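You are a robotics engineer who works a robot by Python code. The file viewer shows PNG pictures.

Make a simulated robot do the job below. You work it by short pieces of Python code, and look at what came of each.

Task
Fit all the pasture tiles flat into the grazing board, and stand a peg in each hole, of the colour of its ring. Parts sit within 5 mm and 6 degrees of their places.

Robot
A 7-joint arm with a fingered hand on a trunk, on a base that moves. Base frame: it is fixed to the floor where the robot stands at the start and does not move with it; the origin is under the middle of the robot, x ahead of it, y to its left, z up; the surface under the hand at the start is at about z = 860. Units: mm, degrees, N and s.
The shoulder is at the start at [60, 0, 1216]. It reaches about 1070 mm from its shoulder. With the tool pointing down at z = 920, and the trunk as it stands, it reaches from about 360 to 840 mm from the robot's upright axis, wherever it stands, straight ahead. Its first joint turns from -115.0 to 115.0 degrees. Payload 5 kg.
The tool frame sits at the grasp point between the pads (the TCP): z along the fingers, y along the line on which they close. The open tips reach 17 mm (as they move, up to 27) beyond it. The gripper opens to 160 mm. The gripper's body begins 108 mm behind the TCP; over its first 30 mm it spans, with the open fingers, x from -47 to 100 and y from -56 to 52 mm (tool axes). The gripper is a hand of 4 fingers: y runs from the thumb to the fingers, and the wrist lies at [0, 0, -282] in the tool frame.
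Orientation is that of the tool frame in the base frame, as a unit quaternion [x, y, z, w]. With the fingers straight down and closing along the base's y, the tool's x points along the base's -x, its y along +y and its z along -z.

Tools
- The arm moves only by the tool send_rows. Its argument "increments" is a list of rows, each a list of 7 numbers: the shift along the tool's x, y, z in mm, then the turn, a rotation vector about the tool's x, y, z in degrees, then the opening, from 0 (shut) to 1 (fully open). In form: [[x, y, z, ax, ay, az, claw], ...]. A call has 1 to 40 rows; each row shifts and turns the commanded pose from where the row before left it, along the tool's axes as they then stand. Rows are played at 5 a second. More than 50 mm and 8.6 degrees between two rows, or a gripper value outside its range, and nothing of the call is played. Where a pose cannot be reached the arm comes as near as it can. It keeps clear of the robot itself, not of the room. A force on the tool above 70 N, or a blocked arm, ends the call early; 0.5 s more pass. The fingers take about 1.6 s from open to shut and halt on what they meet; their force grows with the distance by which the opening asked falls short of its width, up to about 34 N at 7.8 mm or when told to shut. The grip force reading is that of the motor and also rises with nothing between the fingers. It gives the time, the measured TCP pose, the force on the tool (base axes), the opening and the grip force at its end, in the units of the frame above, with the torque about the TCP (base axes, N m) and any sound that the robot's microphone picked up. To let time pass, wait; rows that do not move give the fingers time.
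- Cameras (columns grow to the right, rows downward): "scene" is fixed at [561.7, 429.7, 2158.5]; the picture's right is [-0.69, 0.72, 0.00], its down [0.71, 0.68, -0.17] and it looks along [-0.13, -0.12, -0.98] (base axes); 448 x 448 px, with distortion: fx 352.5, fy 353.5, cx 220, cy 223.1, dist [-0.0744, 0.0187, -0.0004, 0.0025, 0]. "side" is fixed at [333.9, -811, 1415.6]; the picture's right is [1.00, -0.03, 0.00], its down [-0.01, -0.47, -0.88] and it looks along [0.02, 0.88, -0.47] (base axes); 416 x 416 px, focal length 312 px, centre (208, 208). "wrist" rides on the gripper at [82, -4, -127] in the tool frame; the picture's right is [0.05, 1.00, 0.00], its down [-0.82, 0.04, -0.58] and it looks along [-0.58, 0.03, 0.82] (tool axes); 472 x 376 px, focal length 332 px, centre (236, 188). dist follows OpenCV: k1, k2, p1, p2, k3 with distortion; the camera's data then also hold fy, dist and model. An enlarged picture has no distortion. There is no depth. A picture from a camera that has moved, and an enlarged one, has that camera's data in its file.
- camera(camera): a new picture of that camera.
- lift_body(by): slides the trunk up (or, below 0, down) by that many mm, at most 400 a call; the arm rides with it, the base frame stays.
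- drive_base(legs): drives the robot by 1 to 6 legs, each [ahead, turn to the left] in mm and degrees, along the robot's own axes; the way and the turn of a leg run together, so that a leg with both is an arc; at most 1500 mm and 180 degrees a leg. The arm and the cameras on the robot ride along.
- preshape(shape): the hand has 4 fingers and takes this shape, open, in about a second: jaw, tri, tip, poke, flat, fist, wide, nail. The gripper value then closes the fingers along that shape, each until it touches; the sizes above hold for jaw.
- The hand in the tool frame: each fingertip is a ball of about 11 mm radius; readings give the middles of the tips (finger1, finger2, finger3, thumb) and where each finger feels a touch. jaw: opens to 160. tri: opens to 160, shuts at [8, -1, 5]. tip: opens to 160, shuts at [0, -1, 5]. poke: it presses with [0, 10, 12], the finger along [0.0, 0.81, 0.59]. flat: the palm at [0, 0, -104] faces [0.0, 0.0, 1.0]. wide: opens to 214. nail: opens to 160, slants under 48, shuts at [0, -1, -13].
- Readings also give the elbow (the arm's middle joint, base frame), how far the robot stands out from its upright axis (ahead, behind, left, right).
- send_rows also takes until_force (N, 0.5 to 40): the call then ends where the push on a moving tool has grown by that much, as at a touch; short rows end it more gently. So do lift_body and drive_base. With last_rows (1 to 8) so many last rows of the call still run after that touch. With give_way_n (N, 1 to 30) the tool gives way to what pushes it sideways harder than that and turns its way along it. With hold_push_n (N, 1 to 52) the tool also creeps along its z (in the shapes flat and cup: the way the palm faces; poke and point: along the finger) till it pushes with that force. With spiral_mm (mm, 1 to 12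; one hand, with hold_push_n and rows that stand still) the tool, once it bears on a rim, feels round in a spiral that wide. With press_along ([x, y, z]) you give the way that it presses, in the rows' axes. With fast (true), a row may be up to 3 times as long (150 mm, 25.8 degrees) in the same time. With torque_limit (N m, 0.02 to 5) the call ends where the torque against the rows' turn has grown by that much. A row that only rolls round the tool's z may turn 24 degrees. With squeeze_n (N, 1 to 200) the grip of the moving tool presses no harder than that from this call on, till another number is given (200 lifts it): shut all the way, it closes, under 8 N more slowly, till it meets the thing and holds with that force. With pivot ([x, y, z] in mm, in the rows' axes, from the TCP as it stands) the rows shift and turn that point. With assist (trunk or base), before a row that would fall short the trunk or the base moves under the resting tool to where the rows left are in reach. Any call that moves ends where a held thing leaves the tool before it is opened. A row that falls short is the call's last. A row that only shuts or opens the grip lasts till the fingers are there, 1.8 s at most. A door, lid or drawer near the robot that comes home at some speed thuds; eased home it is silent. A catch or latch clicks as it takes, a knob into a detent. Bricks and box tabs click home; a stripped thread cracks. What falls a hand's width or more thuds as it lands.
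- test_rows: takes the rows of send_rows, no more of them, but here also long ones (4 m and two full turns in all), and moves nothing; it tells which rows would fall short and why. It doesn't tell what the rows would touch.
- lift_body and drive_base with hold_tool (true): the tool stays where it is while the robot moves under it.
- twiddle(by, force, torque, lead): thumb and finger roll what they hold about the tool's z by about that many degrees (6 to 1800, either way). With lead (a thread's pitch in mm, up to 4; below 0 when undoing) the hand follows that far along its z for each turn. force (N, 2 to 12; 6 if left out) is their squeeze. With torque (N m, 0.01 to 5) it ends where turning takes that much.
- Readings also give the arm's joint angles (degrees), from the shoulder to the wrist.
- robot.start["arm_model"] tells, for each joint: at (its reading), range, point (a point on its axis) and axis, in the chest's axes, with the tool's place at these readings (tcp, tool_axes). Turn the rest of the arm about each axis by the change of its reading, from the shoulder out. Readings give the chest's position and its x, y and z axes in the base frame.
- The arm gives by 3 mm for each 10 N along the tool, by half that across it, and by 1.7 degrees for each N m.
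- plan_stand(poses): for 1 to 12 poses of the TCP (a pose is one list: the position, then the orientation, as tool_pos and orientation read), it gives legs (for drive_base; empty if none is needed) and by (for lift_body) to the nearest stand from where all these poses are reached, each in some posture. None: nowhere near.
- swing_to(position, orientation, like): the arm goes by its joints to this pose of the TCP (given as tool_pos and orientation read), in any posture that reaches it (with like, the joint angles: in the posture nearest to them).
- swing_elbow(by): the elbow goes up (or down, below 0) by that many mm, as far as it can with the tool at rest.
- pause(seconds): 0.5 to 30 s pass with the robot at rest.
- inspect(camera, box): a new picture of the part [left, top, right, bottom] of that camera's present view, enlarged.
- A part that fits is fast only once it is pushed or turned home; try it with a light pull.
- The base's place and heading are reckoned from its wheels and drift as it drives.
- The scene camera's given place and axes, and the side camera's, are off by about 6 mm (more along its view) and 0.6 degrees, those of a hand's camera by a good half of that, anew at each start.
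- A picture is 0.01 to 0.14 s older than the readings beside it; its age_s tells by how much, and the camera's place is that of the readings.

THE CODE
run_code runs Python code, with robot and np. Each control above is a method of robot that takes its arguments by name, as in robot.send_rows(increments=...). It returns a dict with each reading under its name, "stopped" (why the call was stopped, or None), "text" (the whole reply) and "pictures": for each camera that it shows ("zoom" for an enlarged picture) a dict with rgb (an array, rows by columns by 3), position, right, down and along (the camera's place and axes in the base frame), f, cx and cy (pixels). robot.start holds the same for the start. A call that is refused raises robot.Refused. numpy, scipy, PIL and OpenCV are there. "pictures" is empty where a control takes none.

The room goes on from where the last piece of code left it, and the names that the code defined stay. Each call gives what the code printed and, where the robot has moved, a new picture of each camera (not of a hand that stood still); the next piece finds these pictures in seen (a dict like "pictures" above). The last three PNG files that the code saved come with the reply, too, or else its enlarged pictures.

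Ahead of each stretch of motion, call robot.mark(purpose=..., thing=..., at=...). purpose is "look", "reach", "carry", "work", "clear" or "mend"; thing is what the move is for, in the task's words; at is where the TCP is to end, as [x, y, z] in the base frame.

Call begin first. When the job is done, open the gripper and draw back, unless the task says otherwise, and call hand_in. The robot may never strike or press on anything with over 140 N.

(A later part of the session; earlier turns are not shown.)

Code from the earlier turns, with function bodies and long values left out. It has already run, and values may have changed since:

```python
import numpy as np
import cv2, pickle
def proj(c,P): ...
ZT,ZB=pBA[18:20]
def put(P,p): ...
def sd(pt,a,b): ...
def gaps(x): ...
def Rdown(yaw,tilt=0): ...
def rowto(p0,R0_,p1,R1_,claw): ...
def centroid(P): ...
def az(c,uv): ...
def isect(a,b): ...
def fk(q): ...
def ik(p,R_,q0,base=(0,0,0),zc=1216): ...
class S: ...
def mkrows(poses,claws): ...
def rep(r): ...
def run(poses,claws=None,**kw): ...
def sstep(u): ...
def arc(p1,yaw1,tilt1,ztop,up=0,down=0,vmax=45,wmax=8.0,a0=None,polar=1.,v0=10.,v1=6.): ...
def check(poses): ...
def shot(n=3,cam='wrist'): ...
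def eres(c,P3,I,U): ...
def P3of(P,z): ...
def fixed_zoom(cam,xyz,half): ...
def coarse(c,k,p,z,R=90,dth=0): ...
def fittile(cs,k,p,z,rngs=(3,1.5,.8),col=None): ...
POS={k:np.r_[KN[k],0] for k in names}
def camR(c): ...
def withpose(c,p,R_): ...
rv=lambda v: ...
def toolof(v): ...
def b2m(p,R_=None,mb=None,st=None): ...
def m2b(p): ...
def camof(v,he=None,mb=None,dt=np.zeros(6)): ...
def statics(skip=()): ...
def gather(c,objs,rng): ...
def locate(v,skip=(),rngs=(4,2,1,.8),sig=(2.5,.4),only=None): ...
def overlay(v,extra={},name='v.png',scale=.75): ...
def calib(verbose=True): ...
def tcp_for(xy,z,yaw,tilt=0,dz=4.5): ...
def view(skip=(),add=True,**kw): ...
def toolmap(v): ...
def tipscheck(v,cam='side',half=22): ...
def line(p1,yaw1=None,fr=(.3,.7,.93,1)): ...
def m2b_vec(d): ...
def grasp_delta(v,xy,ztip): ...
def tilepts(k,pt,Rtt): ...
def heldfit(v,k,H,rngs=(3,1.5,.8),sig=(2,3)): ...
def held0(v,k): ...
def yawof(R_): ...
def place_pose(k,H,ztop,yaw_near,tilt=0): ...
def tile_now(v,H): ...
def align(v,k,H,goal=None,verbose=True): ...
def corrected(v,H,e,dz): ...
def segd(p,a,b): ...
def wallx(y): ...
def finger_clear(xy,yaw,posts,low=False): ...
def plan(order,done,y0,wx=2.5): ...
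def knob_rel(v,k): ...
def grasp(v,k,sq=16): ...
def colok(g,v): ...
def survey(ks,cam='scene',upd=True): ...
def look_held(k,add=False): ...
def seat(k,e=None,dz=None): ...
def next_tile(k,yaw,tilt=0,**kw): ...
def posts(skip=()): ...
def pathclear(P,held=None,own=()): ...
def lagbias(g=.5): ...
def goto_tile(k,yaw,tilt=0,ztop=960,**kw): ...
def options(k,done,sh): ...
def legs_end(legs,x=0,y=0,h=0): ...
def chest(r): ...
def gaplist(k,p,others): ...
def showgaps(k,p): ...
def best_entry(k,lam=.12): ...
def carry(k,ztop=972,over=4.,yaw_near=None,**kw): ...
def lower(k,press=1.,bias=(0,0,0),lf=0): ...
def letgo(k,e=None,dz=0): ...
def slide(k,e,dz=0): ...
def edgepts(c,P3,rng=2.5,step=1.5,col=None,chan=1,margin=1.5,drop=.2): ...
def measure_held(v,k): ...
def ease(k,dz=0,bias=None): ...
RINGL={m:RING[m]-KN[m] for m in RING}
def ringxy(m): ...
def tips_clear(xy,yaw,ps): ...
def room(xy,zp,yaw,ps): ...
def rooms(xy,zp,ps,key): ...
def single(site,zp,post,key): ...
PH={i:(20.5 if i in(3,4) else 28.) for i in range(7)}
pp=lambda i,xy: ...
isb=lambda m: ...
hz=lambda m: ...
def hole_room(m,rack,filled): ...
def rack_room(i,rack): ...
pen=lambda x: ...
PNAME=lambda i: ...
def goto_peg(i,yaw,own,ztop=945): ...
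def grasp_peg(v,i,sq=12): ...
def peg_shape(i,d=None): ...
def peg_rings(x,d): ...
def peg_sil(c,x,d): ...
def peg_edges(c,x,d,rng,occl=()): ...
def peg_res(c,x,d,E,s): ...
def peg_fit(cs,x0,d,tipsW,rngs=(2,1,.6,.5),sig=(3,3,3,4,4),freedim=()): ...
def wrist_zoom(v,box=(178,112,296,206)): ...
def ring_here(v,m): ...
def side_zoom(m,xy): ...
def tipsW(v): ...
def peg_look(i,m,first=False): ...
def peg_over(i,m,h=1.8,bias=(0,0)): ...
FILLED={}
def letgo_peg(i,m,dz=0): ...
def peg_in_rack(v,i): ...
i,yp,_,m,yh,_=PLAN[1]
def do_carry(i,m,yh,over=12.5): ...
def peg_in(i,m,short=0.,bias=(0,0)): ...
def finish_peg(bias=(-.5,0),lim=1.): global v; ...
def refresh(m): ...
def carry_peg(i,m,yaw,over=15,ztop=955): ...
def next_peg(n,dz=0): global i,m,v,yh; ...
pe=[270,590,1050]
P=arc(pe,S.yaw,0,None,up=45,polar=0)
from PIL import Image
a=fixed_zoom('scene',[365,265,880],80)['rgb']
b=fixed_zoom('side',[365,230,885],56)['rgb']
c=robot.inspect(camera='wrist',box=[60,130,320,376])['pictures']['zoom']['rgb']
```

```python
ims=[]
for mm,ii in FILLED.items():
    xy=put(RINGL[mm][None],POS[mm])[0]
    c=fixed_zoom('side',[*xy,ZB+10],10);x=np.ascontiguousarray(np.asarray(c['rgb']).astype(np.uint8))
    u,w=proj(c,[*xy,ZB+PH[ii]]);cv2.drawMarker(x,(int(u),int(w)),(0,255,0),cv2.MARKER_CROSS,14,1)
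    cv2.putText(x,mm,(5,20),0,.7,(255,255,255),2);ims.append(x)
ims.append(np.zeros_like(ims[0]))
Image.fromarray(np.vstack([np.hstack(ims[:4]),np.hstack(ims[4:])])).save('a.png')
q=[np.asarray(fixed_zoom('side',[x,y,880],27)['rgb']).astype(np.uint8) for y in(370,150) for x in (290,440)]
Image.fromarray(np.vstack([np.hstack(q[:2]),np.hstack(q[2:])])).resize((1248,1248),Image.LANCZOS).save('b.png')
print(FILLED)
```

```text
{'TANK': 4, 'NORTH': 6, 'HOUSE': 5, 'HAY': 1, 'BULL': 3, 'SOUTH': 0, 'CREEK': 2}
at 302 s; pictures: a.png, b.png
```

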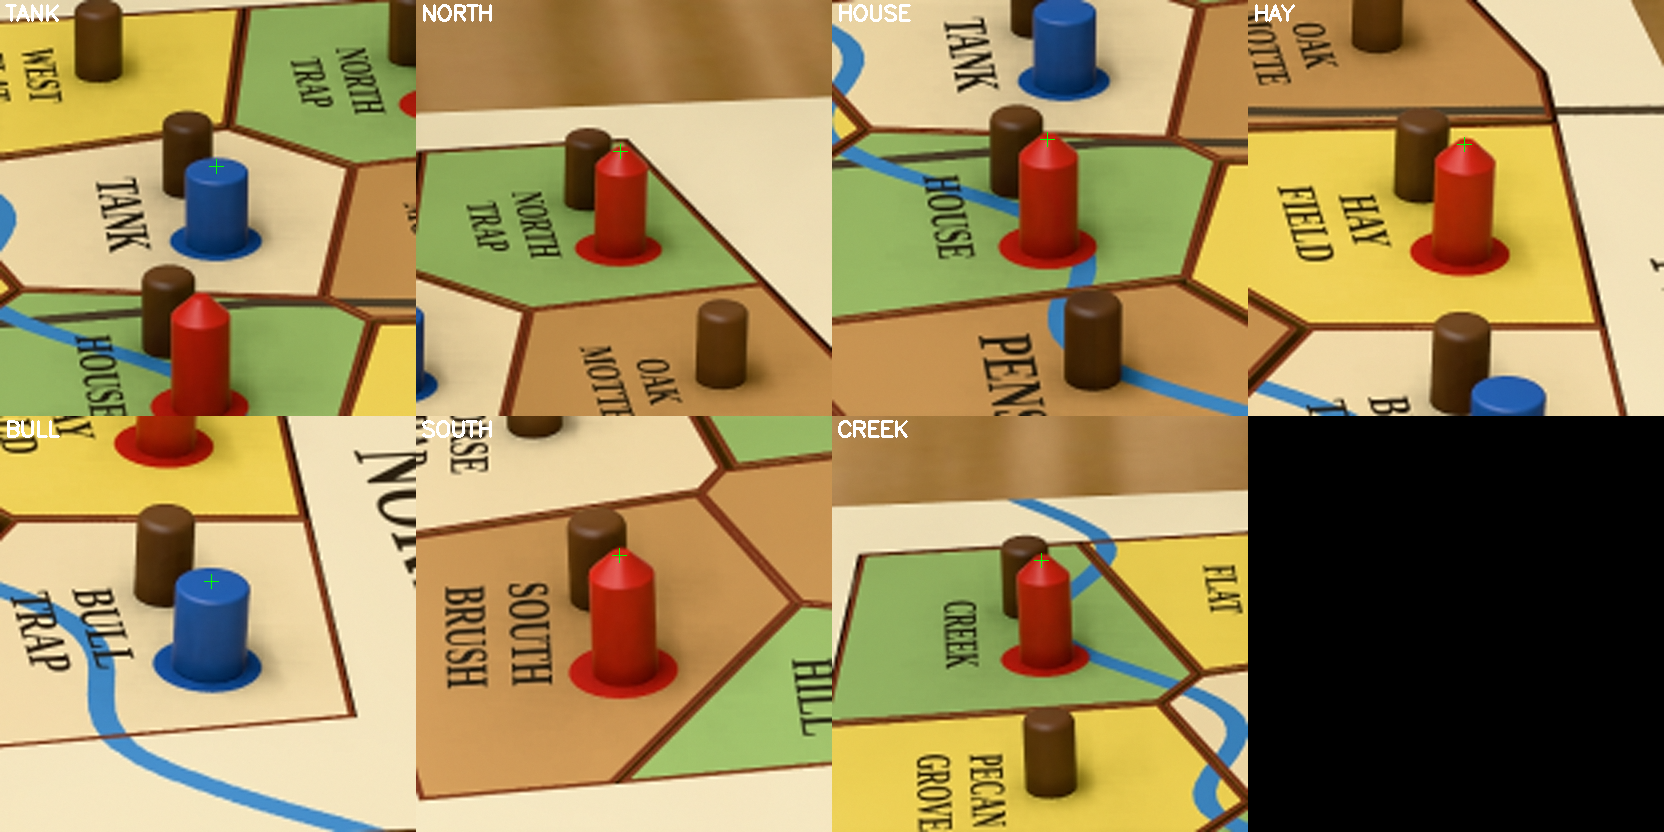

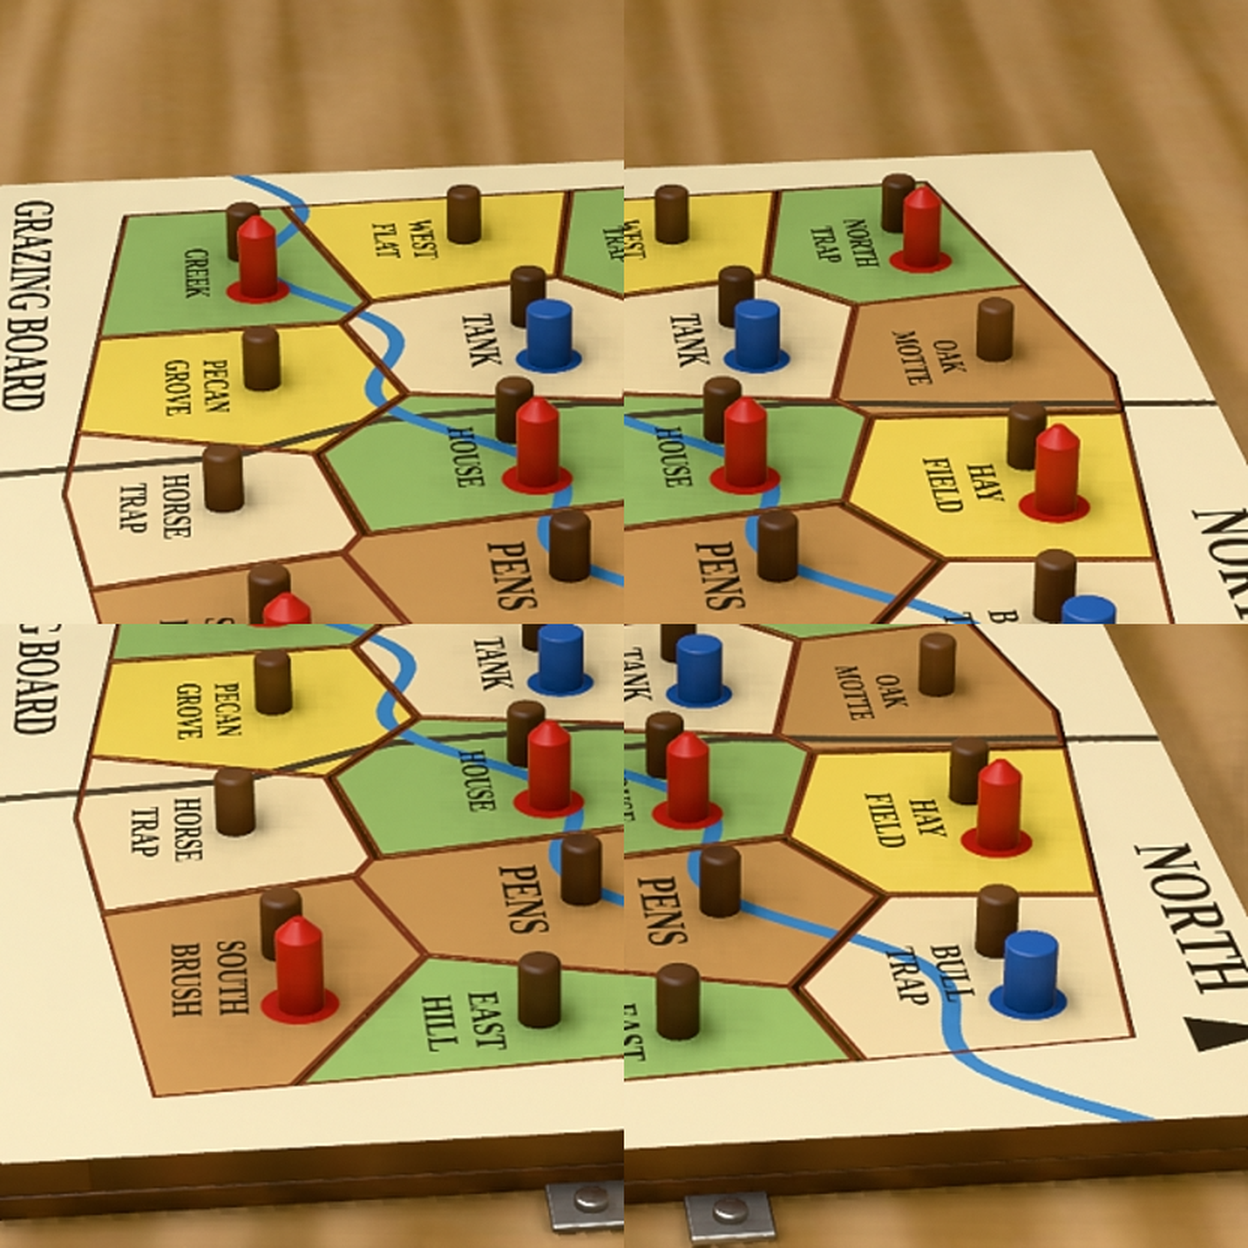

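Request:
hand_in()

```text
Handed in.
```

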